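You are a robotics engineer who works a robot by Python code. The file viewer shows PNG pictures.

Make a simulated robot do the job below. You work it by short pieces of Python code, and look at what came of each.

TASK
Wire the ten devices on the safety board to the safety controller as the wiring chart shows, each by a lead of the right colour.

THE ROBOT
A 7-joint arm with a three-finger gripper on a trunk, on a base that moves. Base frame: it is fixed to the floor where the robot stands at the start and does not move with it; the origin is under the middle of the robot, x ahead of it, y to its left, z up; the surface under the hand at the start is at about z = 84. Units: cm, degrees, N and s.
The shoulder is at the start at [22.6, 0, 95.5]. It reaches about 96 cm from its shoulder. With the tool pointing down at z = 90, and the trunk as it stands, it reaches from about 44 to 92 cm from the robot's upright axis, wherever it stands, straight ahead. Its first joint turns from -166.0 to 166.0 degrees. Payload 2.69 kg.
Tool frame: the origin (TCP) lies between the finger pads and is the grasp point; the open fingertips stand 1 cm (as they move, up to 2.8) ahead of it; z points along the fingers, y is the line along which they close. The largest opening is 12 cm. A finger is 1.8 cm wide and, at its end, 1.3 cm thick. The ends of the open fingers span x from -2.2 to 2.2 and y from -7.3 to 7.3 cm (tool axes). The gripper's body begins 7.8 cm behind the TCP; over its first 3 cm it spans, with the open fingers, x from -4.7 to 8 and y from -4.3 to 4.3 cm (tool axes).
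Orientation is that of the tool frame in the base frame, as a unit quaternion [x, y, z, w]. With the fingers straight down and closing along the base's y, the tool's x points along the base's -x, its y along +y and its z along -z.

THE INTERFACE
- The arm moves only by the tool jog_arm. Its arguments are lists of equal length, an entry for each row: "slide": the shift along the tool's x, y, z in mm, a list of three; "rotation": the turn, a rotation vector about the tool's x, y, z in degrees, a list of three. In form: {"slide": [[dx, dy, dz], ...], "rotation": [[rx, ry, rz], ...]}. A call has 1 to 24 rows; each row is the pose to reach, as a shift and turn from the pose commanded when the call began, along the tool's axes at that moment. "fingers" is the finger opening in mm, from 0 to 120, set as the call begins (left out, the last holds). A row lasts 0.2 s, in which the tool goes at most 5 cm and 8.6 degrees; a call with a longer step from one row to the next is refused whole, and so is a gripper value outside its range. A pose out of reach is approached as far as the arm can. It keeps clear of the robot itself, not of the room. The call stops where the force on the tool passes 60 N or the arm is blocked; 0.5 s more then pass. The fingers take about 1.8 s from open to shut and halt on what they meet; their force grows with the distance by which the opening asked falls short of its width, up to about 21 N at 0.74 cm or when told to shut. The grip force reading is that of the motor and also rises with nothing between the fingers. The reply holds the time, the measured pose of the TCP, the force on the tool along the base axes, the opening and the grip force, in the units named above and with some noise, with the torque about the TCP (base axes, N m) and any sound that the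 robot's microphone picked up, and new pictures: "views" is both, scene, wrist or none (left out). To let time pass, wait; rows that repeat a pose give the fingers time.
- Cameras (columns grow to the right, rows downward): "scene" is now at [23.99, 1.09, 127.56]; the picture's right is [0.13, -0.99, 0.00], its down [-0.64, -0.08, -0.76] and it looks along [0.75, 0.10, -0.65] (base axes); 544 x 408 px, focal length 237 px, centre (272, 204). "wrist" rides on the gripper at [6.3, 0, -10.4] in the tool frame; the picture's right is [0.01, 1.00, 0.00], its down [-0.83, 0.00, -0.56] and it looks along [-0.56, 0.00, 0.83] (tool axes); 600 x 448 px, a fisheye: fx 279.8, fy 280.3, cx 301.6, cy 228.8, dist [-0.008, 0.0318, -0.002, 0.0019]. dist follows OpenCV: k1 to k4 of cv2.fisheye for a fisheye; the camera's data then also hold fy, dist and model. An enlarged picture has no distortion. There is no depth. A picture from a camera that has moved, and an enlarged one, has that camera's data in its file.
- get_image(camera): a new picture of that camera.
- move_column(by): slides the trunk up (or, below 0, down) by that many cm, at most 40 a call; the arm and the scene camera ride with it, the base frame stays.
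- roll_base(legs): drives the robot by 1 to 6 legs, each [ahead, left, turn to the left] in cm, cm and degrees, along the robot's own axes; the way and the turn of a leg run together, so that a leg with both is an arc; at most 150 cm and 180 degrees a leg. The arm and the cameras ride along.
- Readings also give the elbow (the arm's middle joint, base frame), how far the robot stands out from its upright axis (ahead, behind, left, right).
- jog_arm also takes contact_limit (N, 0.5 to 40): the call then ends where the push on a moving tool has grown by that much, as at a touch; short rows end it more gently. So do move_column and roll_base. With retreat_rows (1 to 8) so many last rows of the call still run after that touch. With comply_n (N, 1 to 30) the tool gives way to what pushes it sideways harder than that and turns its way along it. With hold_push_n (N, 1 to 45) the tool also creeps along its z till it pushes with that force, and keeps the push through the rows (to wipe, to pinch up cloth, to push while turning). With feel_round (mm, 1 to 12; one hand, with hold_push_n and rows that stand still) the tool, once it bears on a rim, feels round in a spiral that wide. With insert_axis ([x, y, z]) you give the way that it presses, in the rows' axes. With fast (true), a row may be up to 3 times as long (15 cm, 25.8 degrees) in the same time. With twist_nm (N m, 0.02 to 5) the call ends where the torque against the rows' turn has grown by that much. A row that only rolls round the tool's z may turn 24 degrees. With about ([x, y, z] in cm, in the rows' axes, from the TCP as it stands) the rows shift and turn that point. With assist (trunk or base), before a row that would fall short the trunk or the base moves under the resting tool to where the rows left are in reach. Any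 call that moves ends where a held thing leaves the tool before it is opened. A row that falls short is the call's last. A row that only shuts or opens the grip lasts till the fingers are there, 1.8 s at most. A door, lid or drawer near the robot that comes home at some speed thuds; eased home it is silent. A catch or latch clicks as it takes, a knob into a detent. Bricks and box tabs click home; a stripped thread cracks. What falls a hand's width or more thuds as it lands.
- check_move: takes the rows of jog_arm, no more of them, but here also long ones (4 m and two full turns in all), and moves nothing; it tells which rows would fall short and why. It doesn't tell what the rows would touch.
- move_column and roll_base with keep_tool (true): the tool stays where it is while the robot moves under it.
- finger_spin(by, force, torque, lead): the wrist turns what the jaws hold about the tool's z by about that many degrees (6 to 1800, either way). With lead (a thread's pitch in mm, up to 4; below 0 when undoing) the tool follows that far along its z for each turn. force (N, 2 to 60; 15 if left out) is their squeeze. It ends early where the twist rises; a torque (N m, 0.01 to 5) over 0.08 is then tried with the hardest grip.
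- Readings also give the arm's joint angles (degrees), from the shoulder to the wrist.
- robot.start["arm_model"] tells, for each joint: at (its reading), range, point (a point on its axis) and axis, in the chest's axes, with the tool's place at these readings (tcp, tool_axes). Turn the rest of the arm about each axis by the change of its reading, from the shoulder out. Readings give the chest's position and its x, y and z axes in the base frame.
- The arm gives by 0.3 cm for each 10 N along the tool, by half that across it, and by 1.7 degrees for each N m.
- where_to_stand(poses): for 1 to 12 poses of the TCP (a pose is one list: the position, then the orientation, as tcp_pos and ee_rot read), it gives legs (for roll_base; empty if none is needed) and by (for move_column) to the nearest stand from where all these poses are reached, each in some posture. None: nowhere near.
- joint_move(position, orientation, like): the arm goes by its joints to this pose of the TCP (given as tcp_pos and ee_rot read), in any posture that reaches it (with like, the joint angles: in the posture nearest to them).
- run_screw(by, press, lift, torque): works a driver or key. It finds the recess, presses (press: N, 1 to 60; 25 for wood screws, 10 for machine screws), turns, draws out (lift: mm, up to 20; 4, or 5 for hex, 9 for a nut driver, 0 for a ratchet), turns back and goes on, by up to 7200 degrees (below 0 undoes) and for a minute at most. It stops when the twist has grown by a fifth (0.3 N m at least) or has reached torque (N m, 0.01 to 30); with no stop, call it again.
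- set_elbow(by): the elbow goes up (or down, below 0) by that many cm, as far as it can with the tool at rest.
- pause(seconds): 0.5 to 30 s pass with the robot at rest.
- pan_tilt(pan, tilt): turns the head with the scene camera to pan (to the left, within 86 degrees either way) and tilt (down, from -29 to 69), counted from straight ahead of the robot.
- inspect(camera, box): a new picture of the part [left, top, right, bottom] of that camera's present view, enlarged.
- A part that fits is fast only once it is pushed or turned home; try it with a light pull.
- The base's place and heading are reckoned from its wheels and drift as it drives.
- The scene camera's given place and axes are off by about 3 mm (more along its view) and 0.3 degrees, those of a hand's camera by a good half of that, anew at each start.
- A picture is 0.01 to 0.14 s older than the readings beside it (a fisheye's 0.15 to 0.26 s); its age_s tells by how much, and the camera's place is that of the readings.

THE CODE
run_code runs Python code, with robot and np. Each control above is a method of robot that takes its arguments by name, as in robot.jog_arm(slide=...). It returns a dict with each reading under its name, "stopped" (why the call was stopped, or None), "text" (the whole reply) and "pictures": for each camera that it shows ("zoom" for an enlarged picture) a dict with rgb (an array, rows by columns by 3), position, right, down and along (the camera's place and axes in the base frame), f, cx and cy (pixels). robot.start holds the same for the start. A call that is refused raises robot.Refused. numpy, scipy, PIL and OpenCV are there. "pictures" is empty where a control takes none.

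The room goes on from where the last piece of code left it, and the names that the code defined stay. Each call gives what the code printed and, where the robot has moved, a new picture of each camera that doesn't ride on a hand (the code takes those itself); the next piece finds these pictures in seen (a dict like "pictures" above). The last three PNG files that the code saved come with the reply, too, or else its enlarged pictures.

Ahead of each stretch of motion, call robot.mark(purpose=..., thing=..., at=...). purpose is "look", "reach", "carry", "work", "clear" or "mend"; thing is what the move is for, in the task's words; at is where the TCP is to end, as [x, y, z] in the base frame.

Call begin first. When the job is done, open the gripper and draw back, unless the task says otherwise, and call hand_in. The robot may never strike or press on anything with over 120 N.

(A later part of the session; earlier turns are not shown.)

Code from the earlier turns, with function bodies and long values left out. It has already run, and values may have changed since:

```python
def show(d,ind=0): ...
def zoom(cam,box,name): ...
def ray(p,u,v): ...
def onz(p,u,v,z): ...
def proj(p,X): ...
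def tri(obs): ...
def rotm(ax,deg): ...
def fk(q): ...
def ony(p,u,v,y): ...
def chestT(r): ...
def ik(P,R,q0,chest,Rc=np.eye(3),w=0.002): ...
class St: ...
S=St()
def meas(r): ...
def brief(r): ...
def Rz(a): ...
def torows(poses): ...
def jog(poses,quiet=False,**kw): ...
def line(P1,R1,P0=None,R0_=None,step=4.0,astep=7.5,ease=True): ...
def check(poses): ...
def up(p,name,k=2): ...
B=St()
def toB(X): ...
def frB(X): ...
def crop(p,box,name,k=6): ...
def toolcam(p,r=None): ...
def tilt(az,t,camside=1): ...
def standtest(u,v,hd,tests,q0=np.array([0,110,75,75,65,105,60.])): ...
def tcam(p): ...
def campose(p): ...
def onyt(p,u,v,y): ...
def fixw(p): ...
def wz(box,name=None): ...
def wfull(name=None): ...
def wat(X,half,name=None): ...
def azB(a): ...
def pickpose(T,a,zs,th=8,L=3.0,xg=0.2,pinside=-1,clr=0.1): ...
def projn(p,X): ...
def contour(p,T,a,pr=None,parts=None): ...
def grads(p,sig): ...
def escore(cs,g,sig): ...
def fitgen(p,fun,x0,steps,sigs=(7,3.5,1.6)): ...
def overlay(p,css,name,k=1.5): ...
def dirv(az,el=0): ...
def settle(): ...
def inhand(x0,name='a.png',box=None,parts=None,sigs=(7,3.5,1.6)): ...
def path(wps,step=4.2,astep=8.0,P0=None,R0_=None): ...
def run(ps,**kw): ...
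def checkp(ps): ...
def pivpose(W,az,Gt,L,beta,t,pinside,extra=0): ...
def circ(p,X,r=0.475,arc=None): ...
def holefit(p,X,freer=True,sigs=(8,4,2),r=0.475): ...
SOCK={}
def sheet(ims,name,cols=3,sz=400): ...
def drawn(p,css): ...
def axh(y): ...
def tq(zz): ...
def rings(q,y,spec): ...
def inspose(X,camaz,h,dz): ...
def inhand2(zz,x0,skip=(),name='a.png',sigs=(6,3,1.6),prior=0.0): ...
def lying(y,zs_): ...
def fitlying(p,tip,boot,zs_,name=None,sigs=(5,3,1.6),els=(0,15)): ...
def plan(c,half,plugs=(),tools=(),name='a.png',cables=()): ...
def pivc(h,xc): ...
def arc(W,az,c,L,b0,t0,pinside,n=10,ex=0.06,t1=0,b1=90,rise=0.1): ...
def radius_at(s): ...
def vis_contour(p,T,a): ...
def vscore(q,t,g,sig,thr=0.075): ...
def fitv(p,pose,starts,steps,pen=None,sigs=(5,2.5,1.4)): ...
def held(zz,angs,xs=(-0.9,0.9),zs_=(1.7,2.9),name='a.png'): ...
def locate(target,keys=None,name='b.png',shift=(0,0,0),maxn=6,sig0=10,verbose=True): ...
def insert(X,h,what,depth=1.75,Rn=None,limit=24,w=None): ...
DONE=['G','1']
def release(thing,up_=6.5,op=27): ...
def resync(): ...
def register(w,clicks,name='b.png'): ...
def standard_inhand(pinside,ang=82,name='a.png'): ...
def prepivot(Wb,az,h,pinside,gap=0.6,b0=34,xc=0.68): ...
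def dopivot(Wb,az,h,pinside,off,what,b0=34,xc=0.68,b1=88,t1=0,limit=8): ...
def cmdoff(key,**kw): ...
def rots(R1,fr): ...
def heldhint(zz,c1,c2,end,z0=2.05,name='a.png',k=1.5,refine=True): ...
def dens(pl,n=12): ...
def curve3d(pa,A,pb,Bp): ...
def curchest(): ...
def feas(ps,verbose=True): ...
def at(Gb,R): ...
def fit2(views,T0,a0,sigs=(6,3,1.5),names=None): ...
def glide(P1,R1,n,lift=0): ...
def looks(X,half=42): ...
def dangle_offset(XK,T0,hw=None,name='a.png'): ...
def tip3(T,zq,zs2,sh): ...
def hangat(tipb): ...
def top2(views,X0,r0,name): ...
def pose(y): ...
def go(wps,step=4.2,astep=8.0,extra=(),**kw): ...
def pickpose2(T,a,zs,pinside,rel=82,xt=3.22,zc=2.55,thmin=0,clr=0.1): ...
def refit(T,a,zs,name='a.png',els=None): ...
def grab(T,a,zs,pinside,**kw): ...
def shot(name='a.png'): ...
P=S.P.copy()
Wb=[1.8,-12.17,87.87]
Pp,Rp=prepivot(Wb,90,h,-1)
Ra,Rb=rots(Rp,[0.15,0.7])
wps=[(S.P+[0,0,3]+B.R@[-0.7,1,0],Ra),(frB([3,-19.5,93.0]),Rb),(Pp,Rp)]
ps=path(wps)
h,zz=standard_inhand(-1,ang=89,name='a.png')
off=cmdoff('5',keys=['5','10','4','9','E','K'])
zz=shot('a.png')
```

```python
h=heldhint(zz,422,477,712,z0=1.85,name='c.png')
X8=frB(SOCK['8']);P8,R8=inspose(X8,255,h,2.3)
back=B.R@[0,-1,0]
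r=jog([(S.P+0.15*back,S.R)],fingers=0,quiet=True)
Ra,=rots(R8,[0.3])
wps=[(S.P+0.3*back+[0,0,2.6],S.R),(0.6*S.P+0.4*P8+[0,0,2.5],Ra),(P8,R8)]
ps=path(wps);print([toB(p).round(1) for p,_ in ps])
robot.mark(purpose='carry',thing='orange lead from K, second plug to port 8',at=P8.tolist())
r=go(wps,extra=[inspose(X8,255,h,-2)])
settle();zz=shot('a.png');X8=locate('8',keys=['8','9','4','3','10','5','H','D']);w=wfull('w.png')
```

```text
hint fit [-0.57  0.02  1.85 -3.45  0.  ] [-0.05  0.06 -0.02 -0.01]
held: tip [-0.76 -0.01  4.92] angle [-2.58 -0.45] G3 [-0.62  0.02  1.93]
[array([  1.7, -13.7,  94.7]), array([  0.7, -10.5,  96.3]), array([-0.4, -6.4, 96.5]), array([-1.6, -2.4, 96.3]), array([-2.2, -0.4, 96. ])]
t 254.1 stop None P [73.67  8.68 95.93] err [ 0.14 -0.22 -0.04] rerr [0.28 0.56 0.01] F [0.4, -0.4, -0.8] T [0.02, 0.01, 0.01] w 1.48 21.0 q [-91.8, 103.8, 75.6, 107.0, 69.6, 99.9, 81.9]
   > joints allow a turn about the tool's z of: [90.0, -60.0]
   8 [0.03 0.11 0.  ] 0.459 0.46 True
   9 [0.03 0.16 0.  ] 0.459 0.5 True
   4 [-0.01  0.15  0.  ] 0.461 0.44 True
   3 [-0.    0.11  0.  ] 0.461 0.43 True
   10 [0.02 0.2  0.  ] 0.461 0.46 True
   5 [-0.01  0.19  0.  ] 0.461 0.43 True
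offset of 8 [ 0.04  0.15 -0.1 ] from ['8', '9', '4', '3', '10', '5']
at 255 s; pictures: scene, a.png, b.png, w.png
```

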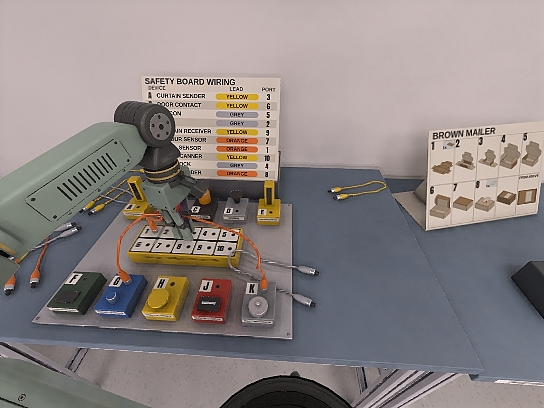

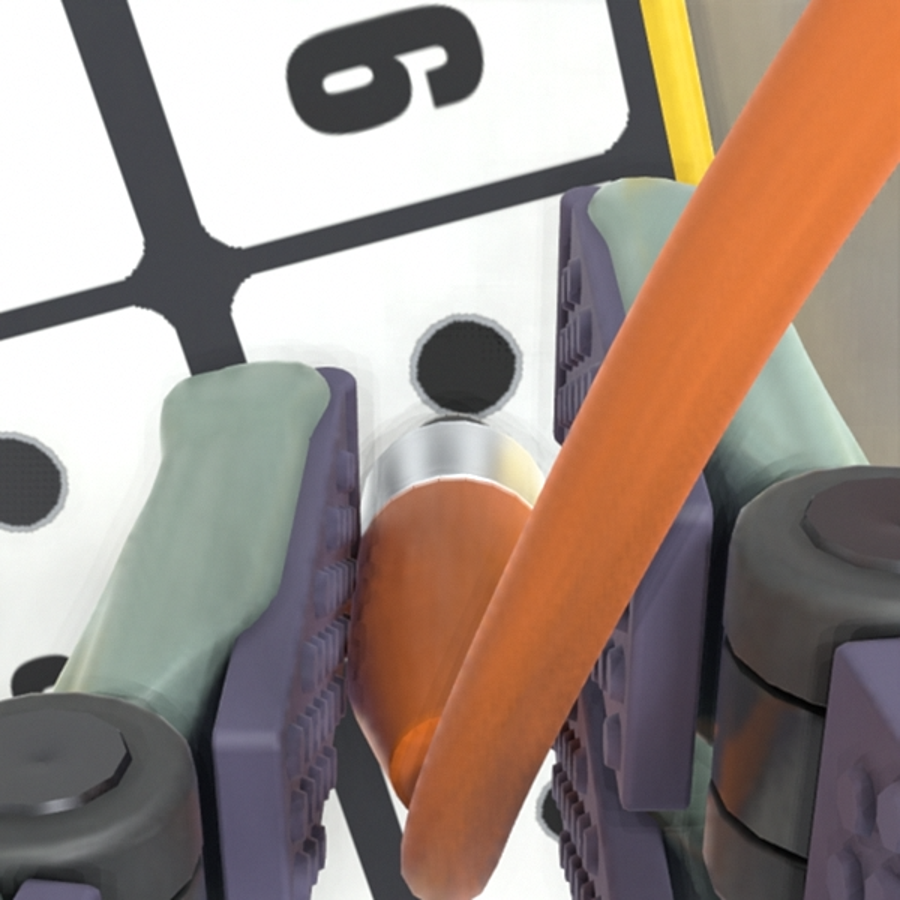

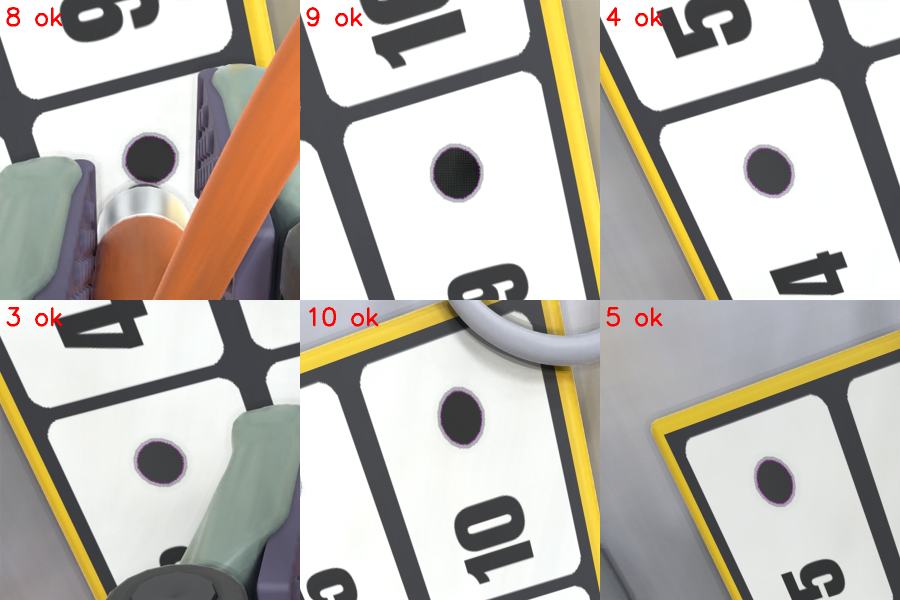

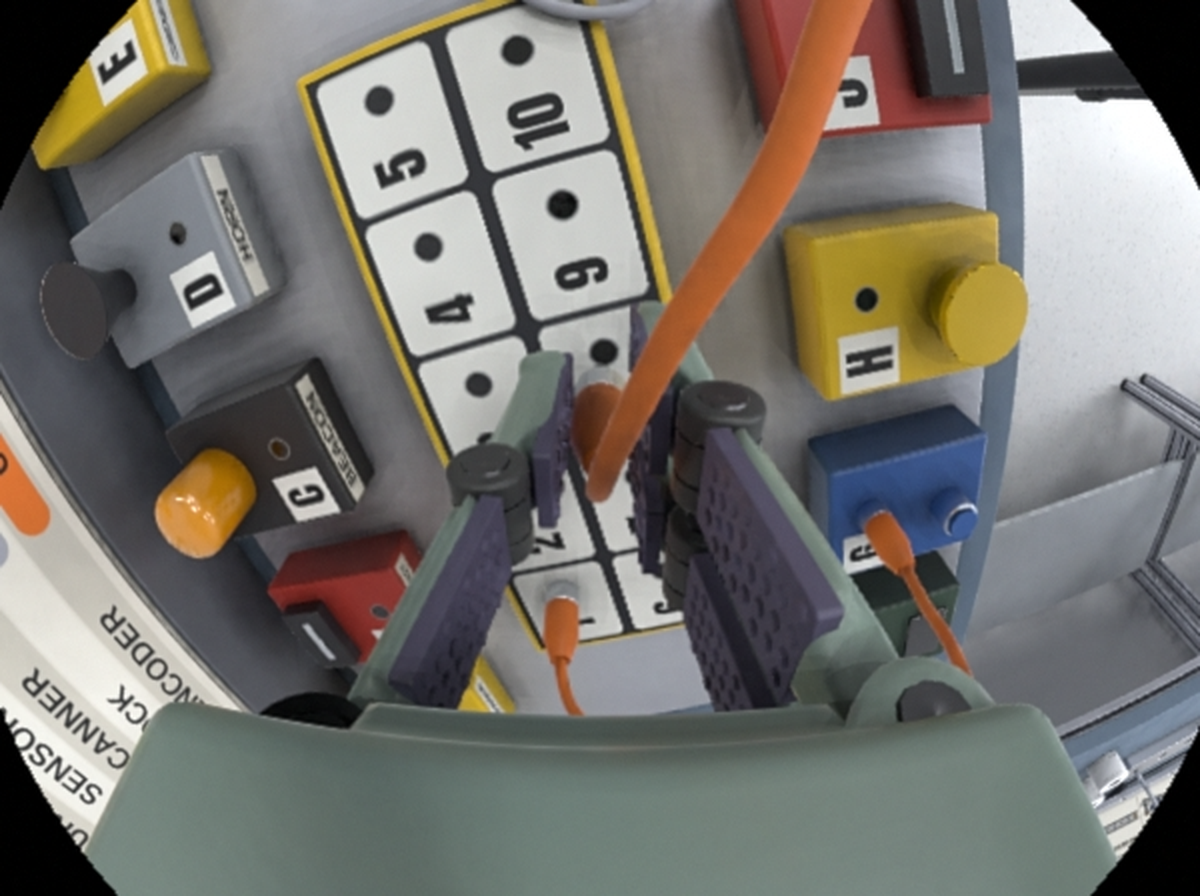

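```python
r,snap=insert(X8,h,'orange lead from K, into port 8',Rn=inspose(X8,255,h,0)[1],depth=2.05,limit=28)
settle();zz=shot('a.png')
```

```text
hole minus tip [-0.1   0.18 -2.46]
t 257.2 stop None P [73.56  9.08 92.32] err [ 0.1  -0.01  0.85] rerr [0.33 0.05 0.08] F [0.3, 0.2, 17.5] T [0.05, -0.02, 0.01] w 1.48 21.0 q [-92.5, 101.0, 79.0, 109.5, 73.4, 96.9, 81.5]
   > joints allow a turn about the tool's z of: [90.0, -100.0]
   > heard: snap
depth 1.2 SNAP
at 258 s; pictures: scene, a.png
```

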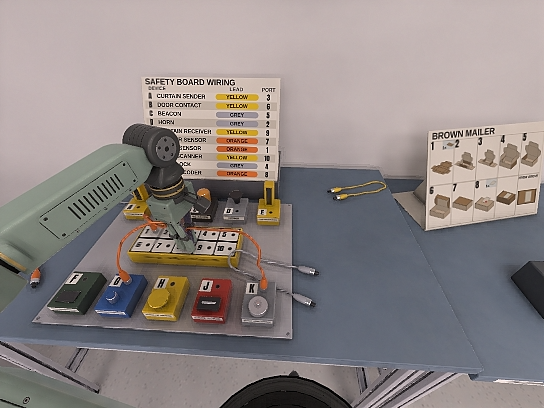

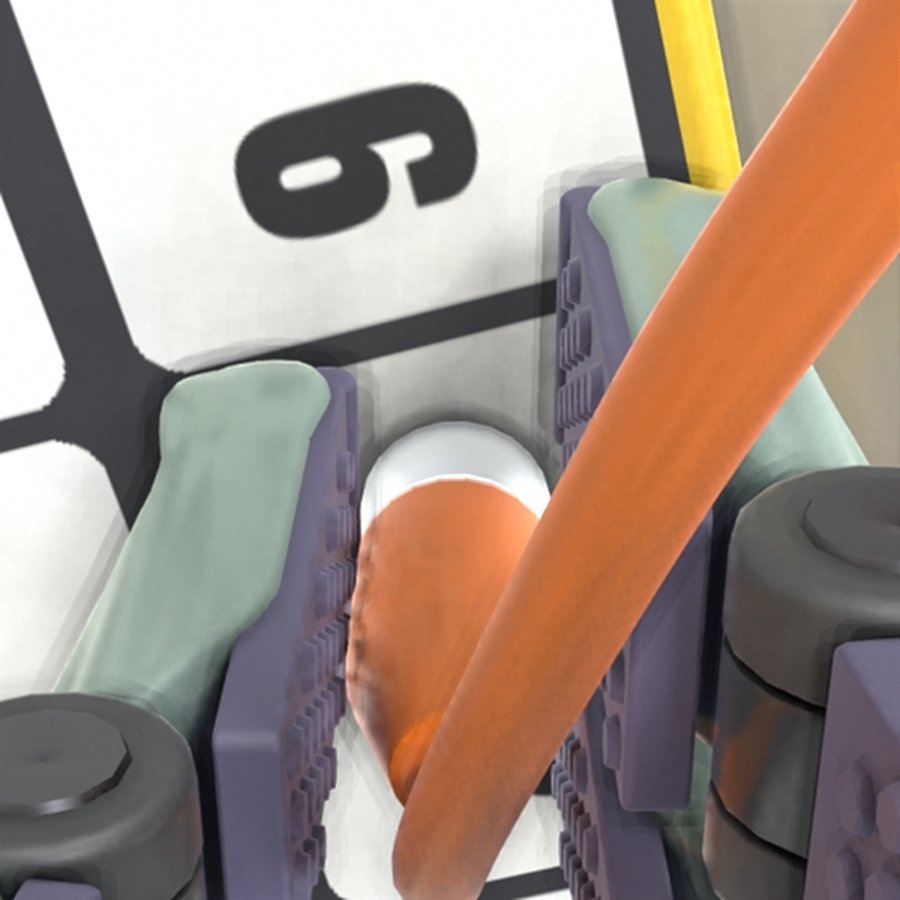

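```python
DONE.append('8')
release('orange lead at port 8',12,24)
P0=S.P.copy();xb=S.R[:,0].copy();xb[2]=0;xb/=np.linalg.norm(xb)
ps=path([(P0+[0,0,3.5],S.R),(P0+[0,0,12.5]-0.8*xb,S.R)],step=3.5)
print(checkp(ps))
r=jog(ps[:2],contact_limit=6,quiet=True)
if not r['stopped']: r=jog(ps[2:])
settle();w=wfull('w.png');sz=zoom('scene',[110,170,330,335],'s.png')
```

```text
every row is in reach
t 261.8 stop None P [ 74.13   9.74 104.53] err [ 0.32 -0.08  0.06] rerr [-0.3   0.2   0.19] F [0.3, 0.4, -0.2] T [-0.01, 0.01, 0.03] w 2.37 0.0 q [-90.3, 110.2, 69.7, 97.7, 63.4, 106.4, 85.4]
   > joints allow a turn about the tool's z of: [90.0, -10.0]
at 262 s; pictures: scene, w.png, s.png
```

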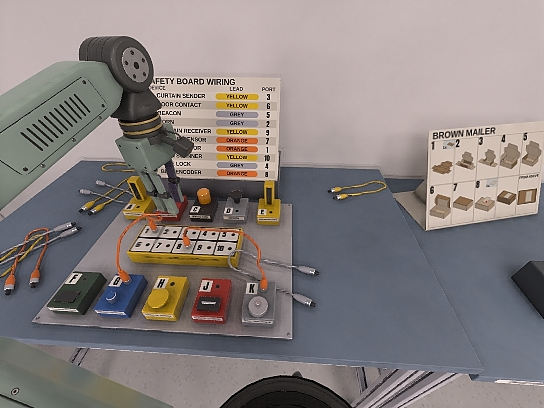

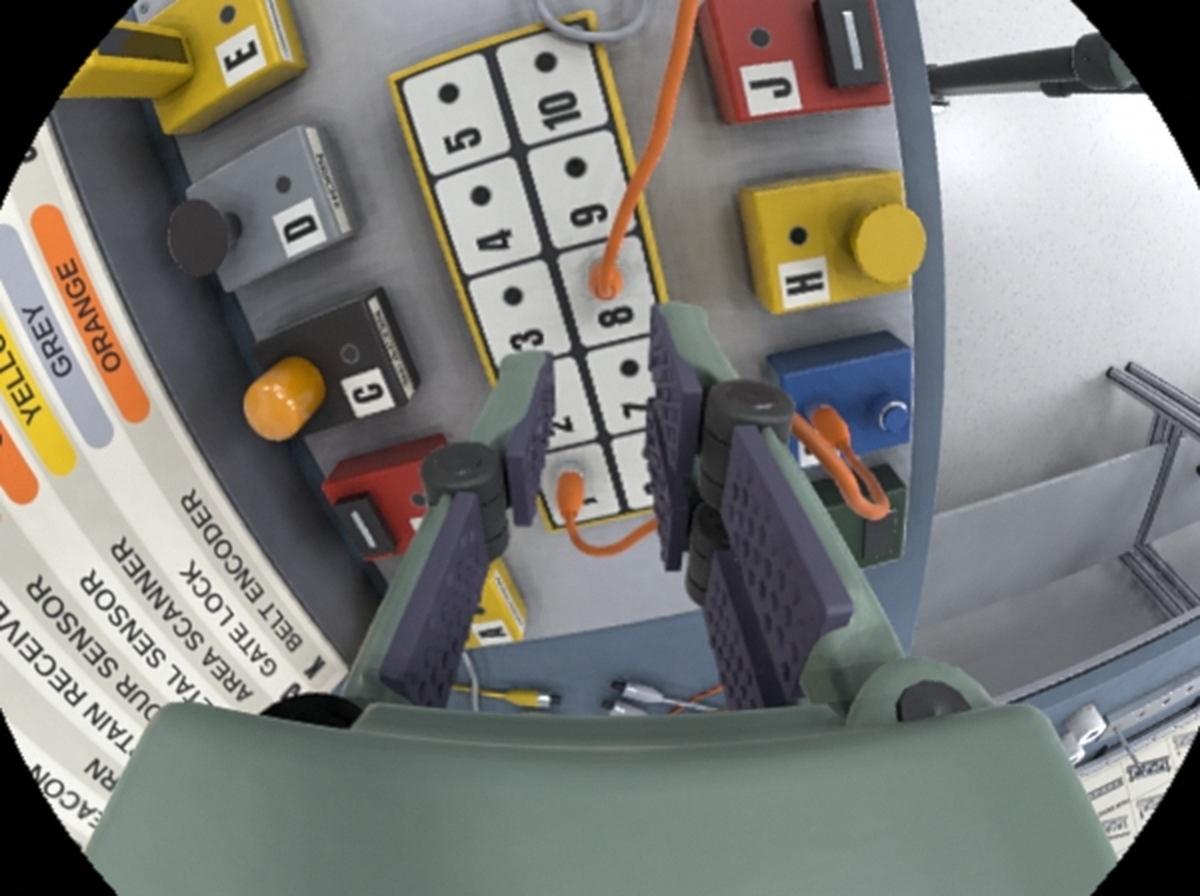

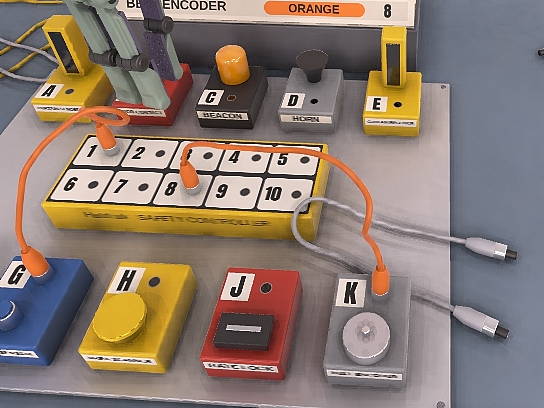

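```python
A=np.array([(612,250),(635,190),(660,135),(680,60),(690,5)])/2
Bp=np.array([(183,160),(185,145),(230,144),(280,143),(325,158),(360,185),(369,210),(366,228),(377,248),(380,270)])
C=curve3d(w,A,sz,Bp)
sz2=zoom('scene',[275,255,335,315],'s.png')
print(sz2['rgb'].shape)
def cv(pt): return projn(sz2,np.array([onz(sz,*pt,84.75)]))[0]
T1,a1=fitlying(sz2,cv((518,255)),cv((466,243)),84.0,'a.png',sigs=(10,5,2.5,1.6))
T2,a2=fitlying(sz2,cv((509,336)),cv((455,311)),84.0,'b.png',sigs=(10,5,2.5,1.6))
P,R=pickpose2(T1,a1,84.0,1,zc=2.48);print(toB(P),azB(R[:,0]))
Pp,Rp=prepivot([1.8,-12.17,87.87],90,np.array([3.2,0,2.85,82,0]),1)
ps=path([(frB([2,-14,104.5]),rots(R,[0.5])[0]),(P+[0,0,6],R),(P,R)]);print(feas(ps[::2]))
```

```text
[306. 125.] [196. 145.] [-2.74 -2.   96.2 ] 0.16
[317.5  95. ] [211. 144.] [-3.9  -3.98 97.57] 0.05
[330.   67.5] [222. 144.] [-4.92 -5.5  98.75] 0.01
[340.  30.] [238. 144.] [-5.81 -7.35 99.86] 0.09
[345.    2.5] [251. 144.] [ -6.3   -8.64 100.49] 0.11
(408, 544, 3)
tip [ -4.86 -31.81  84.36] boot [ -5.22 -27.25  86.61] az -85.5 el 26.1 score 0.308
tip [-13.35 -30.71  84.74] boot [-11.29 -26.05  84.8 ] az -113.8 el 0.7 score 0.356
pick: tilt 0 finger clearance 1.29 tip in tool [3.22 0.   3.73]
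[ -5.12 -28.6   88.09] -85.48366661200117
[ -1.25  -1.4  104.48] [-89. 111.  70. 100.  63. 105.  82.] 0.0
[  1.1  -9.4 104.5] [-82. 115.  71. 102.  59. 101.  66.] 0.0
[  1.61 -17.54 103.86] [-75. 119.  73. 106.  56.  96.  51.] 0.0
[ -1.86 -24.23 100.37] [-72. 121.  73. 117.  55.  89.  36.] 0.0
[ -5.11 -28.59  94.35] [-68. 122.  78. 127.  58.  79.  22.] 0.0
[ -5.12 -28.6   88.09] [-65. 119.  88. 131.  66.  73.  18.] 0.0
0.00026269010007037944
at 262 s; pictures: s.png, a.png, b.png
```

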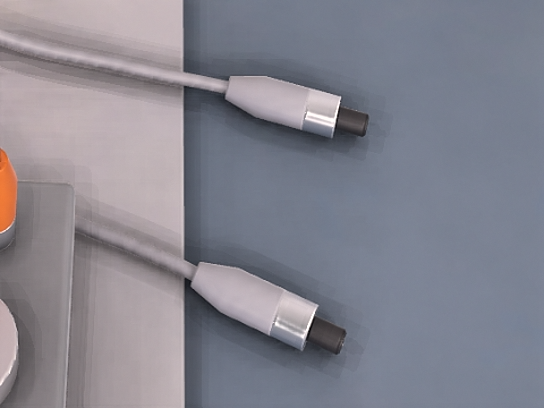

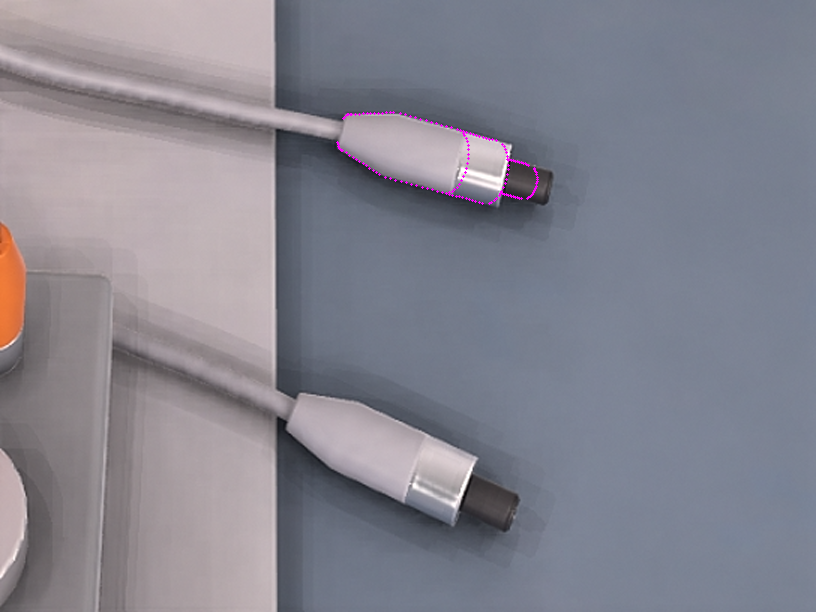

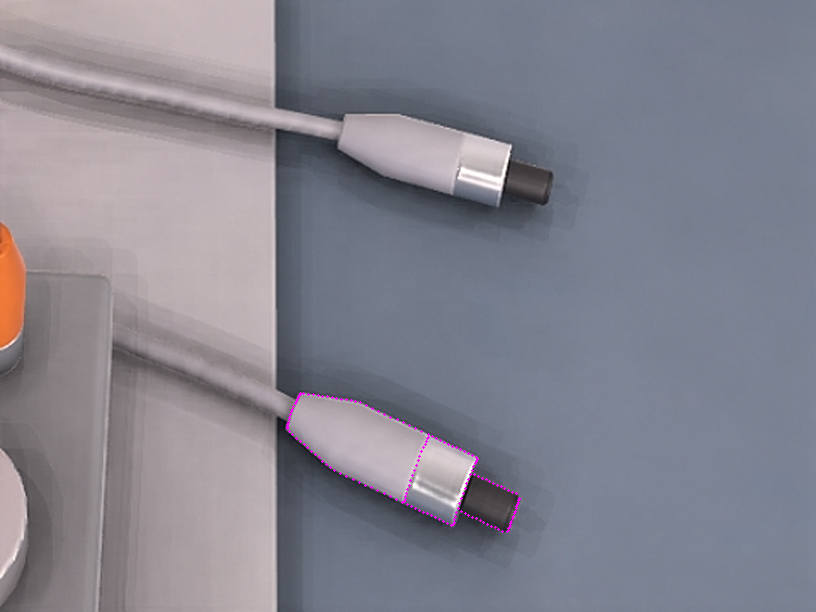

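```python
T1,a1=fitlying(sz2,(368,125),(227,86),84.0,'b.png',sigs=(4,2.5,1.6),els=(0,))
P,R=pickpose2(T1,a1,84.0,1,zc=2.48);print(toB(P),azB(R[:,0]))
Ra,Rb=rots(R,[0.35,0.75])
wps=[(frB([3.5,-11,104.0]),Ra),(frB([0.5,-25,99.5]),Rb),(P+[0,0,3.2],R)]
ps=path(wps);print(feas(ps[::2]+[(P,R)]))
robot.mark(purpose='reach',thing='grey lead for J-4, first plug',at=P.tolist())
r=go(wps,extra=[(P,R)],fingers=27)
settle();T1,a1=refit(T1,a1,84.0);w=wfull('w.png')
```

```text
tip [ -5.27 -32.25  84.75] boot [ -3.92 -27.34  84.75] az -105.4 el 0.1 score 0.348
pick: tilt 7.9 finger clearance 0.1 tip in tool [3.21 0.   2.9 ]
[ -4.32 -28.8   87.18] -105.41088818673867
[ -0.85  -1.04 104.46] [-89. 111.  70.  98.  63. 106.  83.] 0.0
[  2.75  -8.03 104.19] [-80. 112.  72.  98.  61. 103.  75.] 0.0
[  3.52 -15.75 103.28] [-73. 114.  73. 101.  58.  99.  66.] 0.0
[  1.6  -22.99 100.86] [-69. 114.  74. 109.  57.  93.  56.] 0.0
[ -1.76 -27.5   95.54] [-68. 112.  77. 120.  59.  85.  47.] 0.0
[ -4.32 -28.8   90.38] [-68. 109.  81. 128.  64.  79.  42.] 0.0
[ -4.32 -28.8   87.18] [-67. 108.  86. 129.  68.  76.  41.] 0.0
0.00020314871025115544
t 264.9 stop None P [ 66.24 -18.59  90.36] err [-0.07  0.04 -0.02] rerr [-0.15 -0.05 -0.2 ] F [-0.2, -0.2, -0.4] T [0.02, 0.03, 0.01] w 2.67 0.0 q [-67.5, 105.3, 79.6, 127.3, 66.3, 82.7, 40.8]
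   > joints allow a turn about the tool's z of: [140.0, -90.0]
tip [ -5.2  -32.11  84.75] boot [ -3.89 -27.18  84.75] az -104.9 el 0.0 score 0.335
at 265 s; pictures: scene, b.png, a.png, w.png
```

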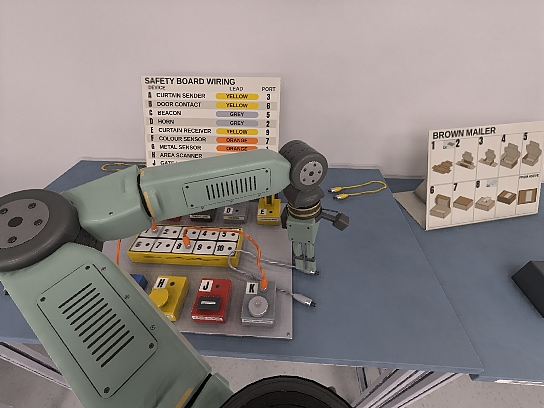

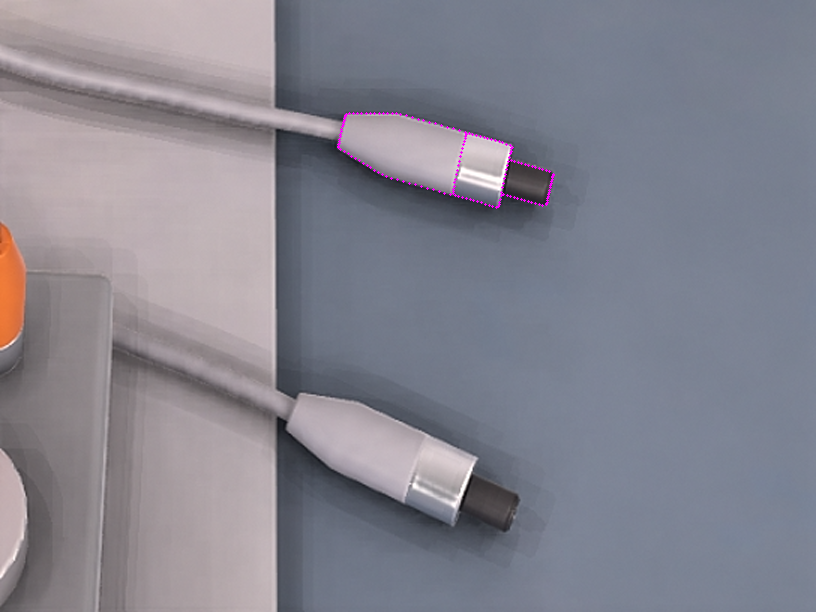

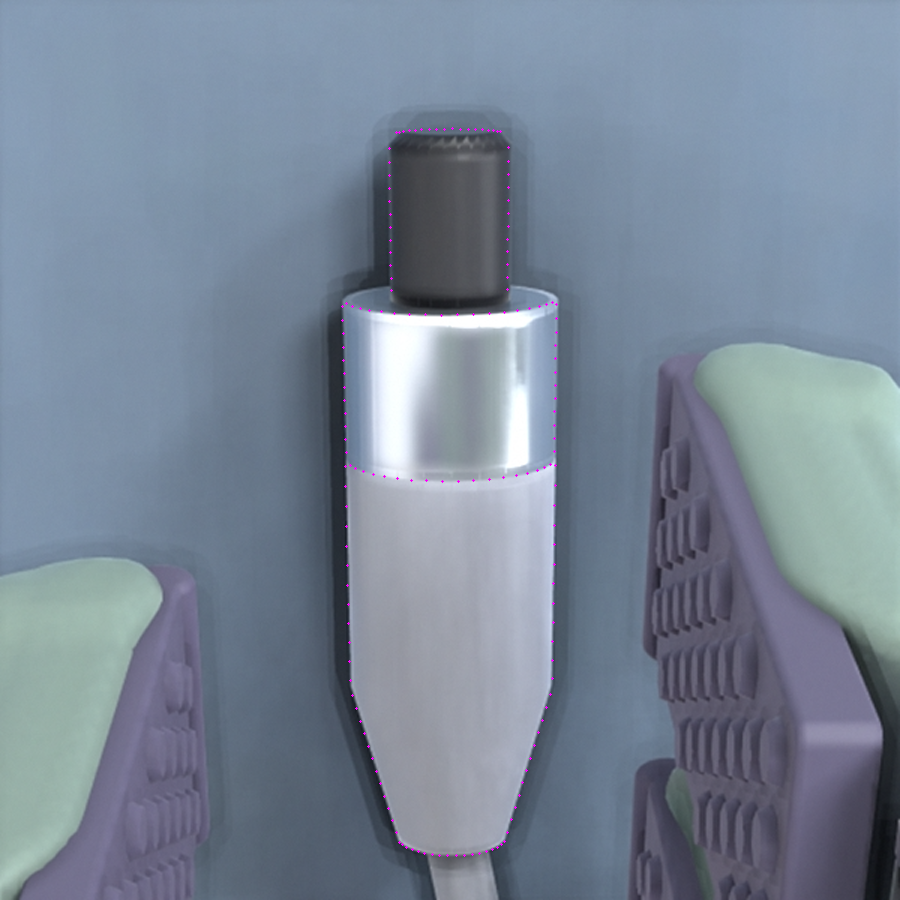

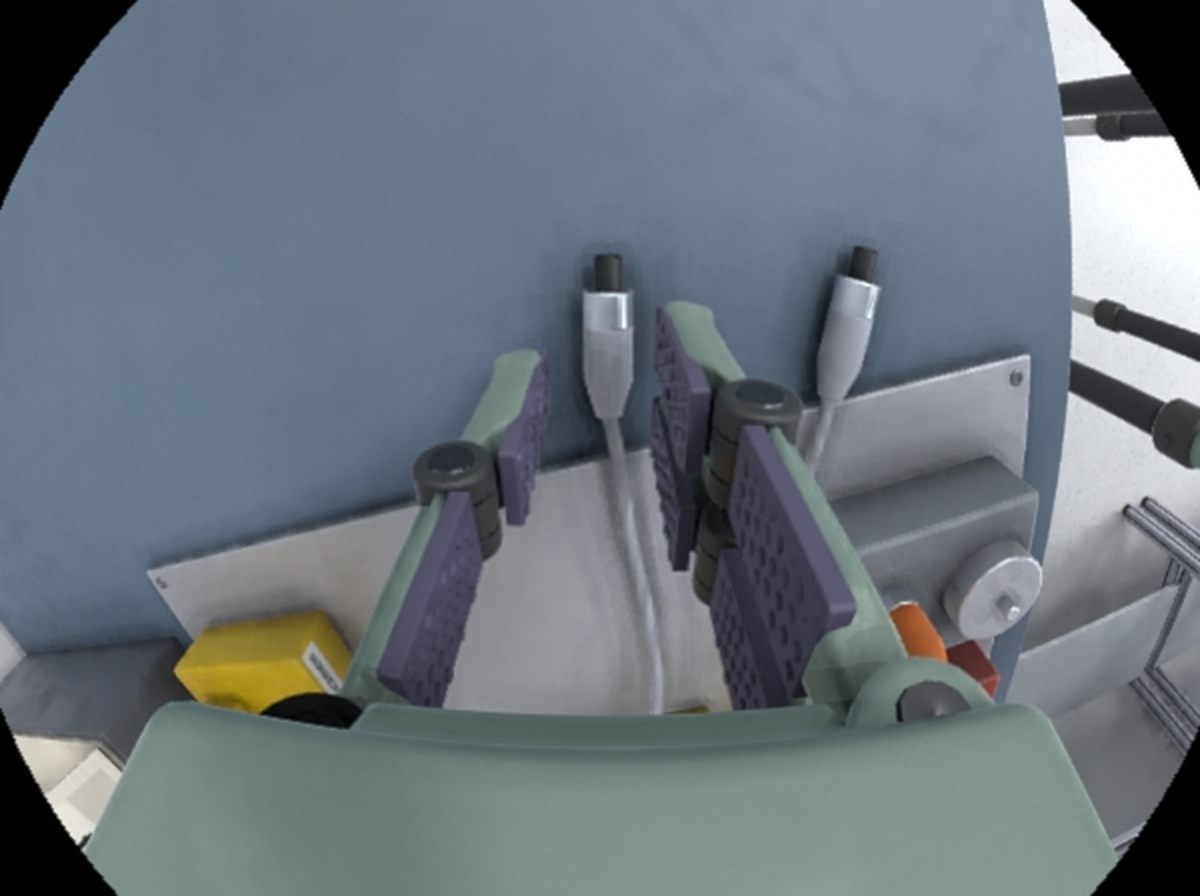

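```python
h=grab(T1,a1,84.0,1,zc=2.48);print(h)
Wb=[1.8,-12.17,87.87]
Pp,Rp=prepivot(Wb,90,h,1)
az0=azB(S.R[:,0])%360
wps=[(S.P+[0,0,2.0]+B.R@[0.8,0,0],tilt(az0+15,-7,1)),(frB([2.5,-28.5,91.5]),tilt(340,0,1)),(frB([4,-22,92.5]),tilt(410,12,1)),(Pp,Rp)]
ps=path(wps);print(feas(ps[::3]+[ps[-1]]))
robot.mark(purpose='carry',thing='grey lead for J-4, first plug',at=Pp.tolist())
r=go(wps)
settle();h,zz=standard_inhand(1,name='a.png');off=cmdoff('5',keys=['5','10','4','9','E','D','J']);w=wfull('w.png')
```

```text
pick: tilt 8.0 finger clearance 0.1 tip in tool [3.21 0.   2.9 ]
grip 1.5 6.0
[ 3.21  0.    2.9  82.    0.  ]
[ -4.09 -28.65  87.8 ] [-67. 105.  83. 129.  70.  80.  36.] 0.0
[ -2.52 -28.65  89.86] [-66. 110.  83. 126.  67.  78.  13.] 0.0
[ -0.24 -28.65  90.74] [-64. 116.  86. 122.  65.  77.  -8.] 0.0
[  1.88 -28.57  91.3 ] [-60. 120.  90. 117.  62.  76. -28.] 0.0
[  3.16 -28.02  91.78] [-58. 123.  94. 112.  57.  76. -46.] 0.0
[  3.95 -25.97  92.21] [-59. 124.  96. 108.  52.  76. -62.] 0.0
[  4.14 -23.13  92.47] [-63. 124.  97. 106.  47.  76. -79.] 0.0
[  3.52 -19.92  92.36] [-71. 124.  98. 107.  41.  72. -91.] 0.0
[  2.11 -15.42  91.7 ] [ -82.  123.   99.  109.   35.   65. -101.] 0.0
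[  1.8  -14.61  91.56] [ -84.  123.   99.  110.   34.   64. -102.] 0.0
0.0002622983890024533
t 273.5 stop None P [74.93 -5.74 91.58] err [0.05 0.02 0.02] rerr [-0.13  0.55  0.07] F [0.5, 0.0, -0.8] T [0.04, 0.0, 0.03] w 1.5 6.1 q [-85.0, 103.6, 85.5, 109.4, 52.2, 77.6, -116.6]
   > joints allow a turn about the tool's z of: [300.0, -40.0]
held: tip [3.38 0.04 2.71] angle [83.87  0.37] G3 [0.39 0.02 2.39] score 0.8
   5 [-0.05  0.19  0.  ] 0.459 0.41 True
   10 [-0.01  0.2   0.  ] 0.464 0.24 False
   E [-0.05  0.17  0.  ] 0.462 0.38 True
   D [-0.01  0.15  0.  ] 0.459 0.42 True
   J [-0.24  0.12  0.  ] 0.446 0.45 True
offset of 5 [-0.06  0.21  0.04] from ['5', 'E', 'D', 'J']
commanded offset [-0.14  0.23 -0.04]
at 274 s; pictures: scene, a.png, b.png, w.png
```

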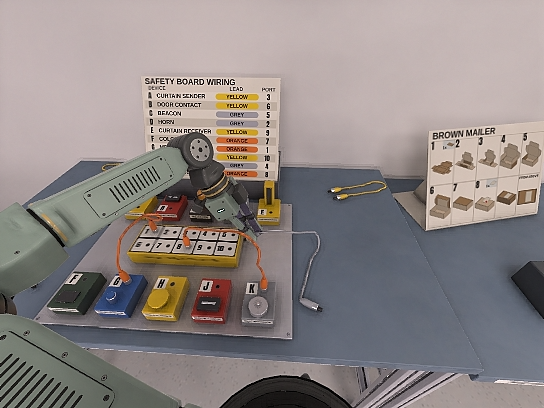

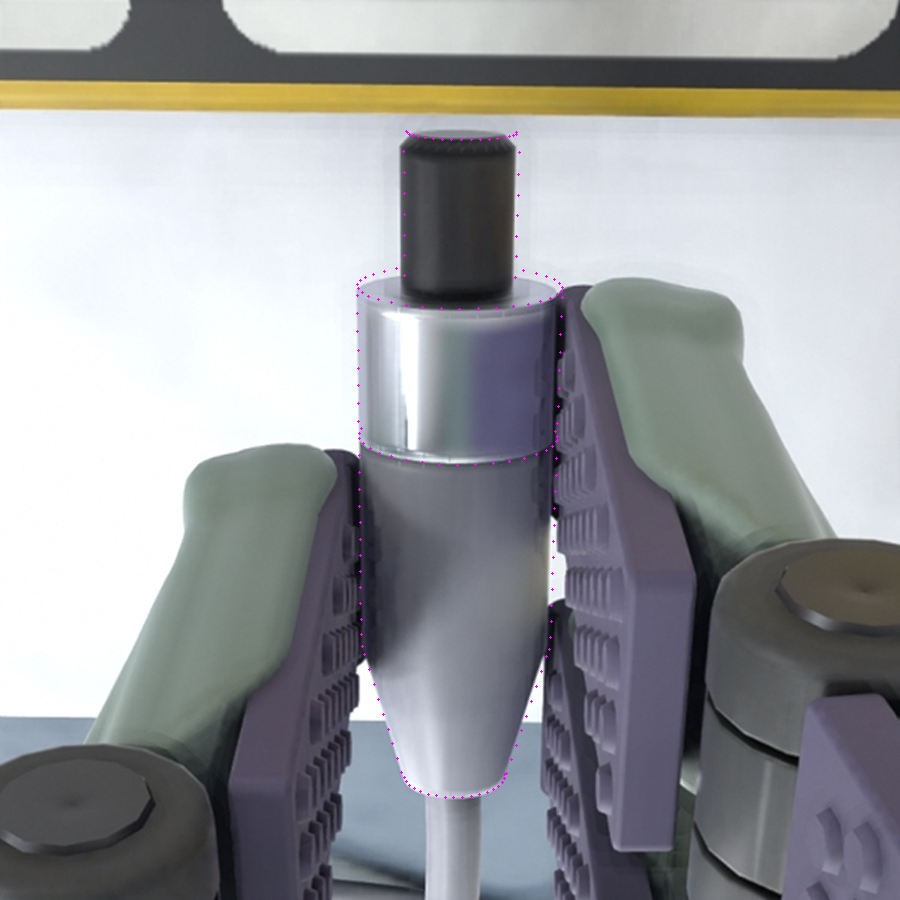

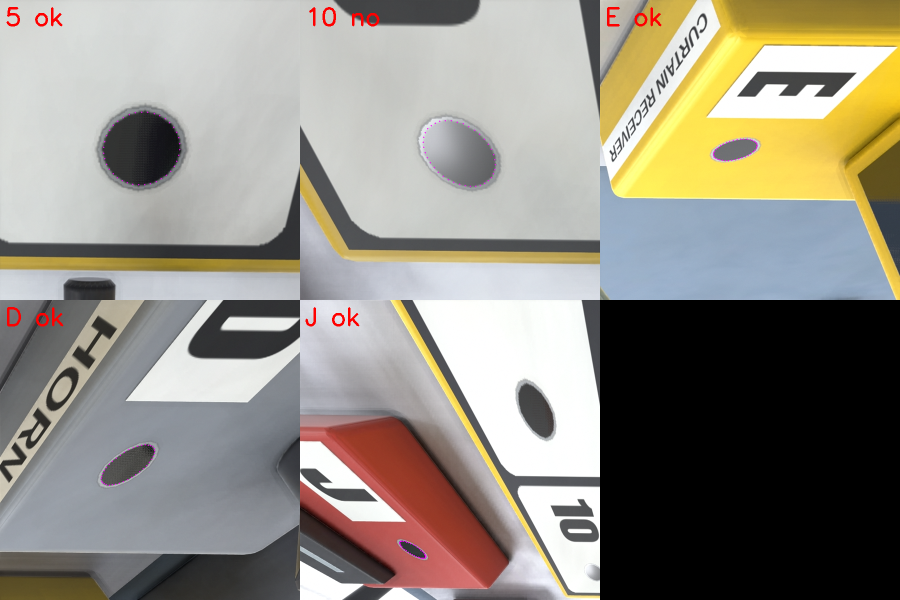

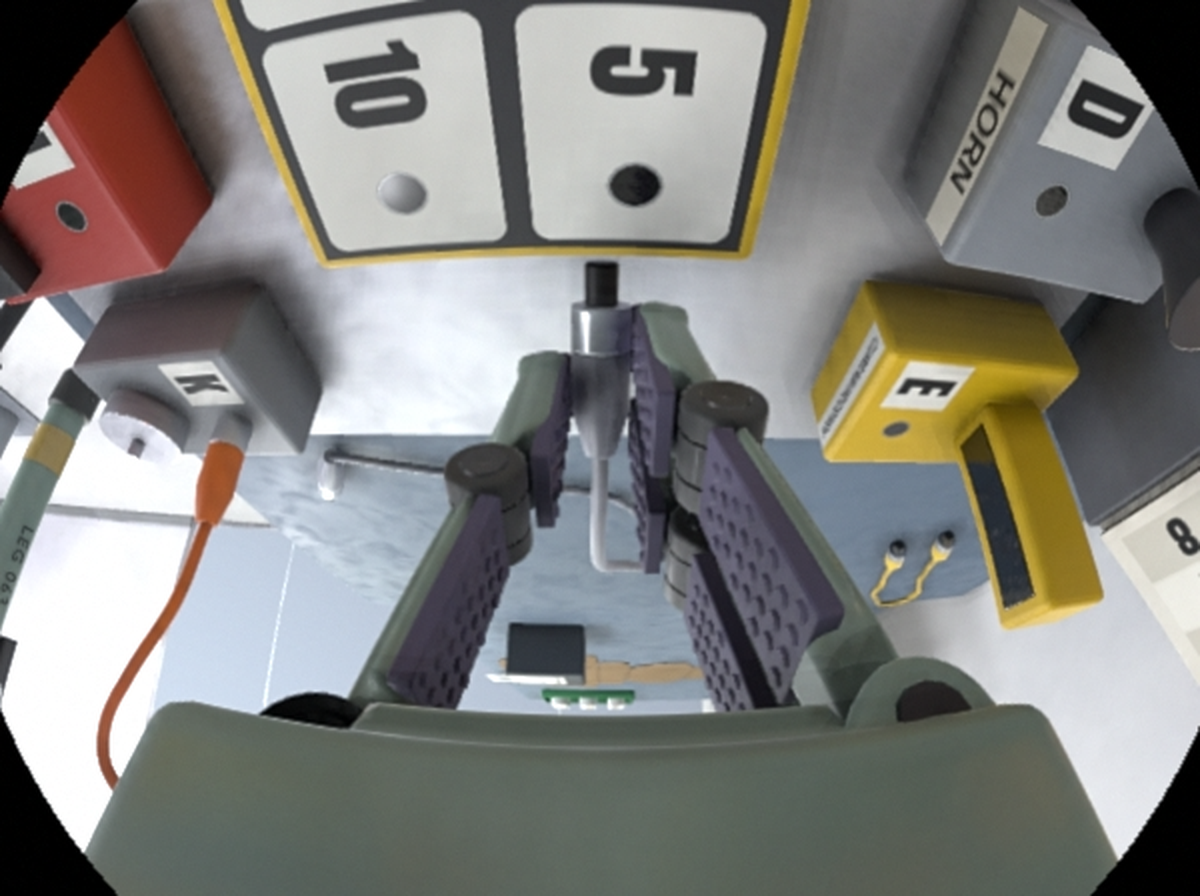

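```python
h=np.array([3.35,0.02,2.83,82.5,0])
r=dopivot(Wb,90,h,1,off,'grey lead for J-4, first plug',b1=85)
settle();zz=shot('a.png');w=wfull('w.png')
```

```text
t 276.6 stop None P [75.07 -4.46 93.12] err [ 0.08 -0.12  0.06] rerr [-0.09 -0.07 -0.04] F [0.0, -1.6, -0.2] T [-0.06, -0.03, 0.01] w 1.51 7.9 q [-78.0, 108.5, 81.2, 113.6, 69.5, 90.3, -131.4]
   > joints allow a turn about the tool's z of: [310.0, -40.0]
at 278 s; pictures: scene, a.png, w.png
```

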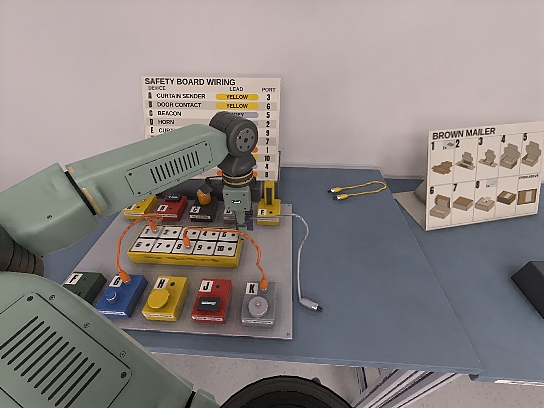

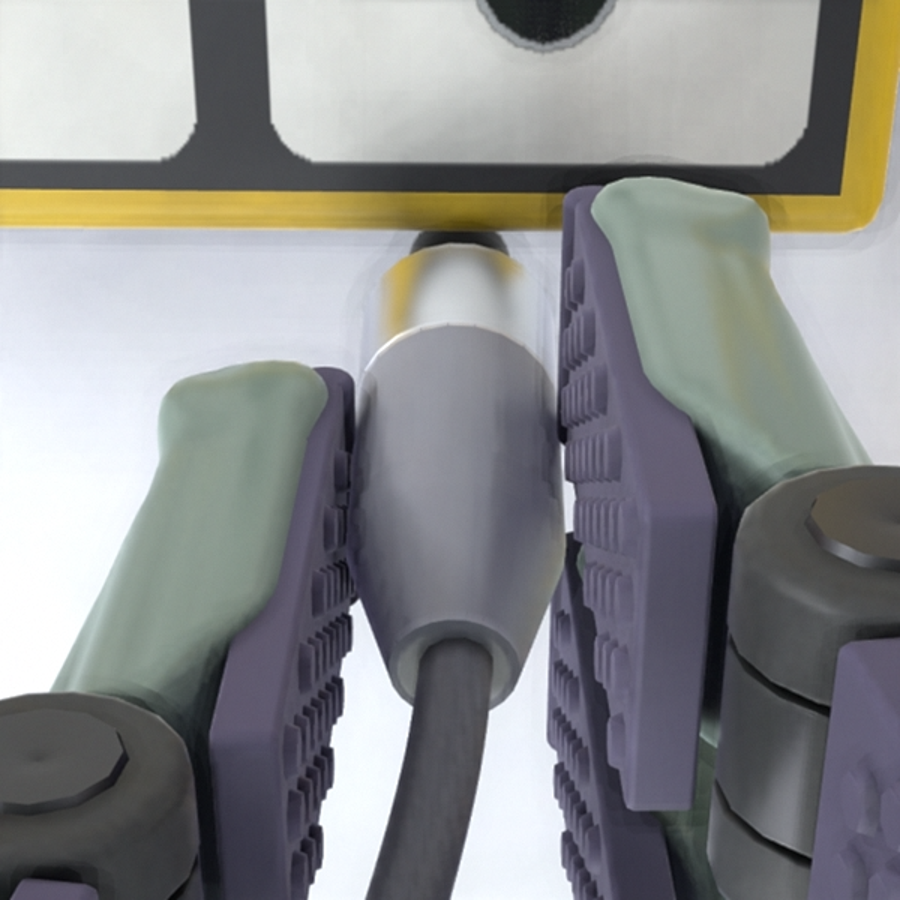

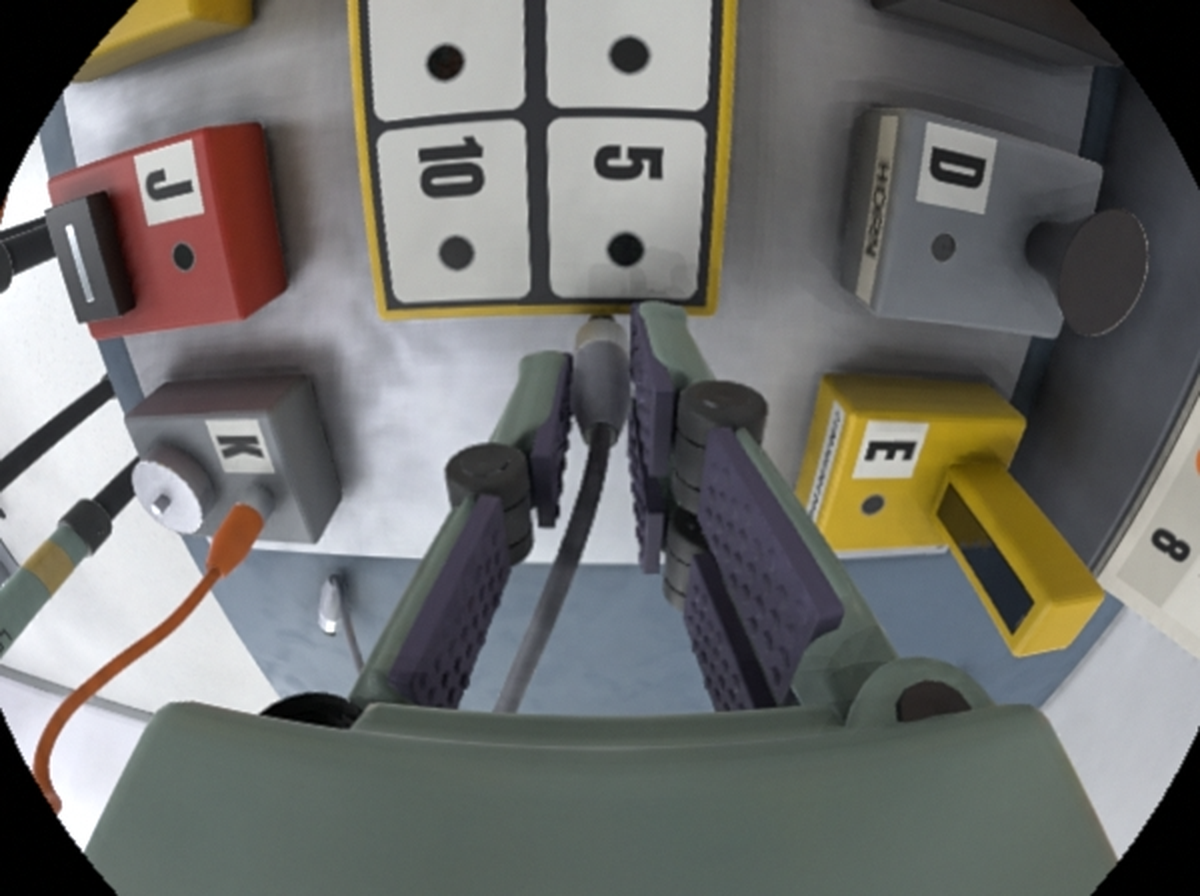

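```python
h=heldhint(zz,243,323,620,z0=2.2,name='c.png')
def tohover(key,camaz,h,what,back,dz=2.0,keys=None,mid=None,rise=2.4):
    X=frB(SOCK[key]);P1,R1=inspose(X,camaz,h,dz)
    jog([(S.P+0.15*back,S.R)],fingers=0,quiet=True)
    wps=[(S.P+0.2*back+[0,0,rise],S.R)]+(mid or [])+[(P1,R1)]
    robot.mark(purpose='carry',thing=what,at=P1.tolist())
    r=go(wps,extra=[inspose(X,camaz,h,-2)])
    settle();zz=shot('a.png');X=locate(key,keys=keys);wfull('w.png');return X,zz
X4,zz=tohover('4',90,h,'grey lead, first plug to port 4',B.R@[0,-1,0],keys=['4','9','3','5','10','D','J'])
```

```text
hint fit [0.36 0.02 2.22 9.36 0.  ] [ 0.47 -0.65  0.19  0.18]
held: tip [0.79 0.04 5.36] angle [9.92 0.52] G3 [0.27 0.02 2.4 ]
t 279.7 stop None P [77.53  3.73 96.04] err [ 0.17  0.14 -0.09] rerr [-0.12  0.3  -0.02] F [0.3, 0.0, -0.8] T [0.01, 0.02, -0.01] w 1.51 20.6 q [-84.5, 104.2, 78.2, 100.6, 64.0, 95.3, -114.2]
   > joints allow a turn about the tool's z of: [290.0, -60.0]
   4 [-0.03  0.33  0.  ] 0.456 0.45 True
   9 [0.02 0.35 0.  ] 0.46 0.37 True
   3 [-0.02  0.26  0.  ] 0.456 0.48 True
   5 [-0.25  0.22  0.  ] 0.412 0.1 False
   10 [0.01 0.41 0.  ] 0.46 0.43 True
   D [-0.06  0.34  0.  ] 0.458 0.41 True
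   J [-0.11  0.3   0.  ] 0.457 0.35 True
offset of 4 [-0.03  0.3  -0.07] from ['4', '9', '3', '10', 'D', 'J']
at 280 s; pictures: scene, a.png, b.png, w.png
```

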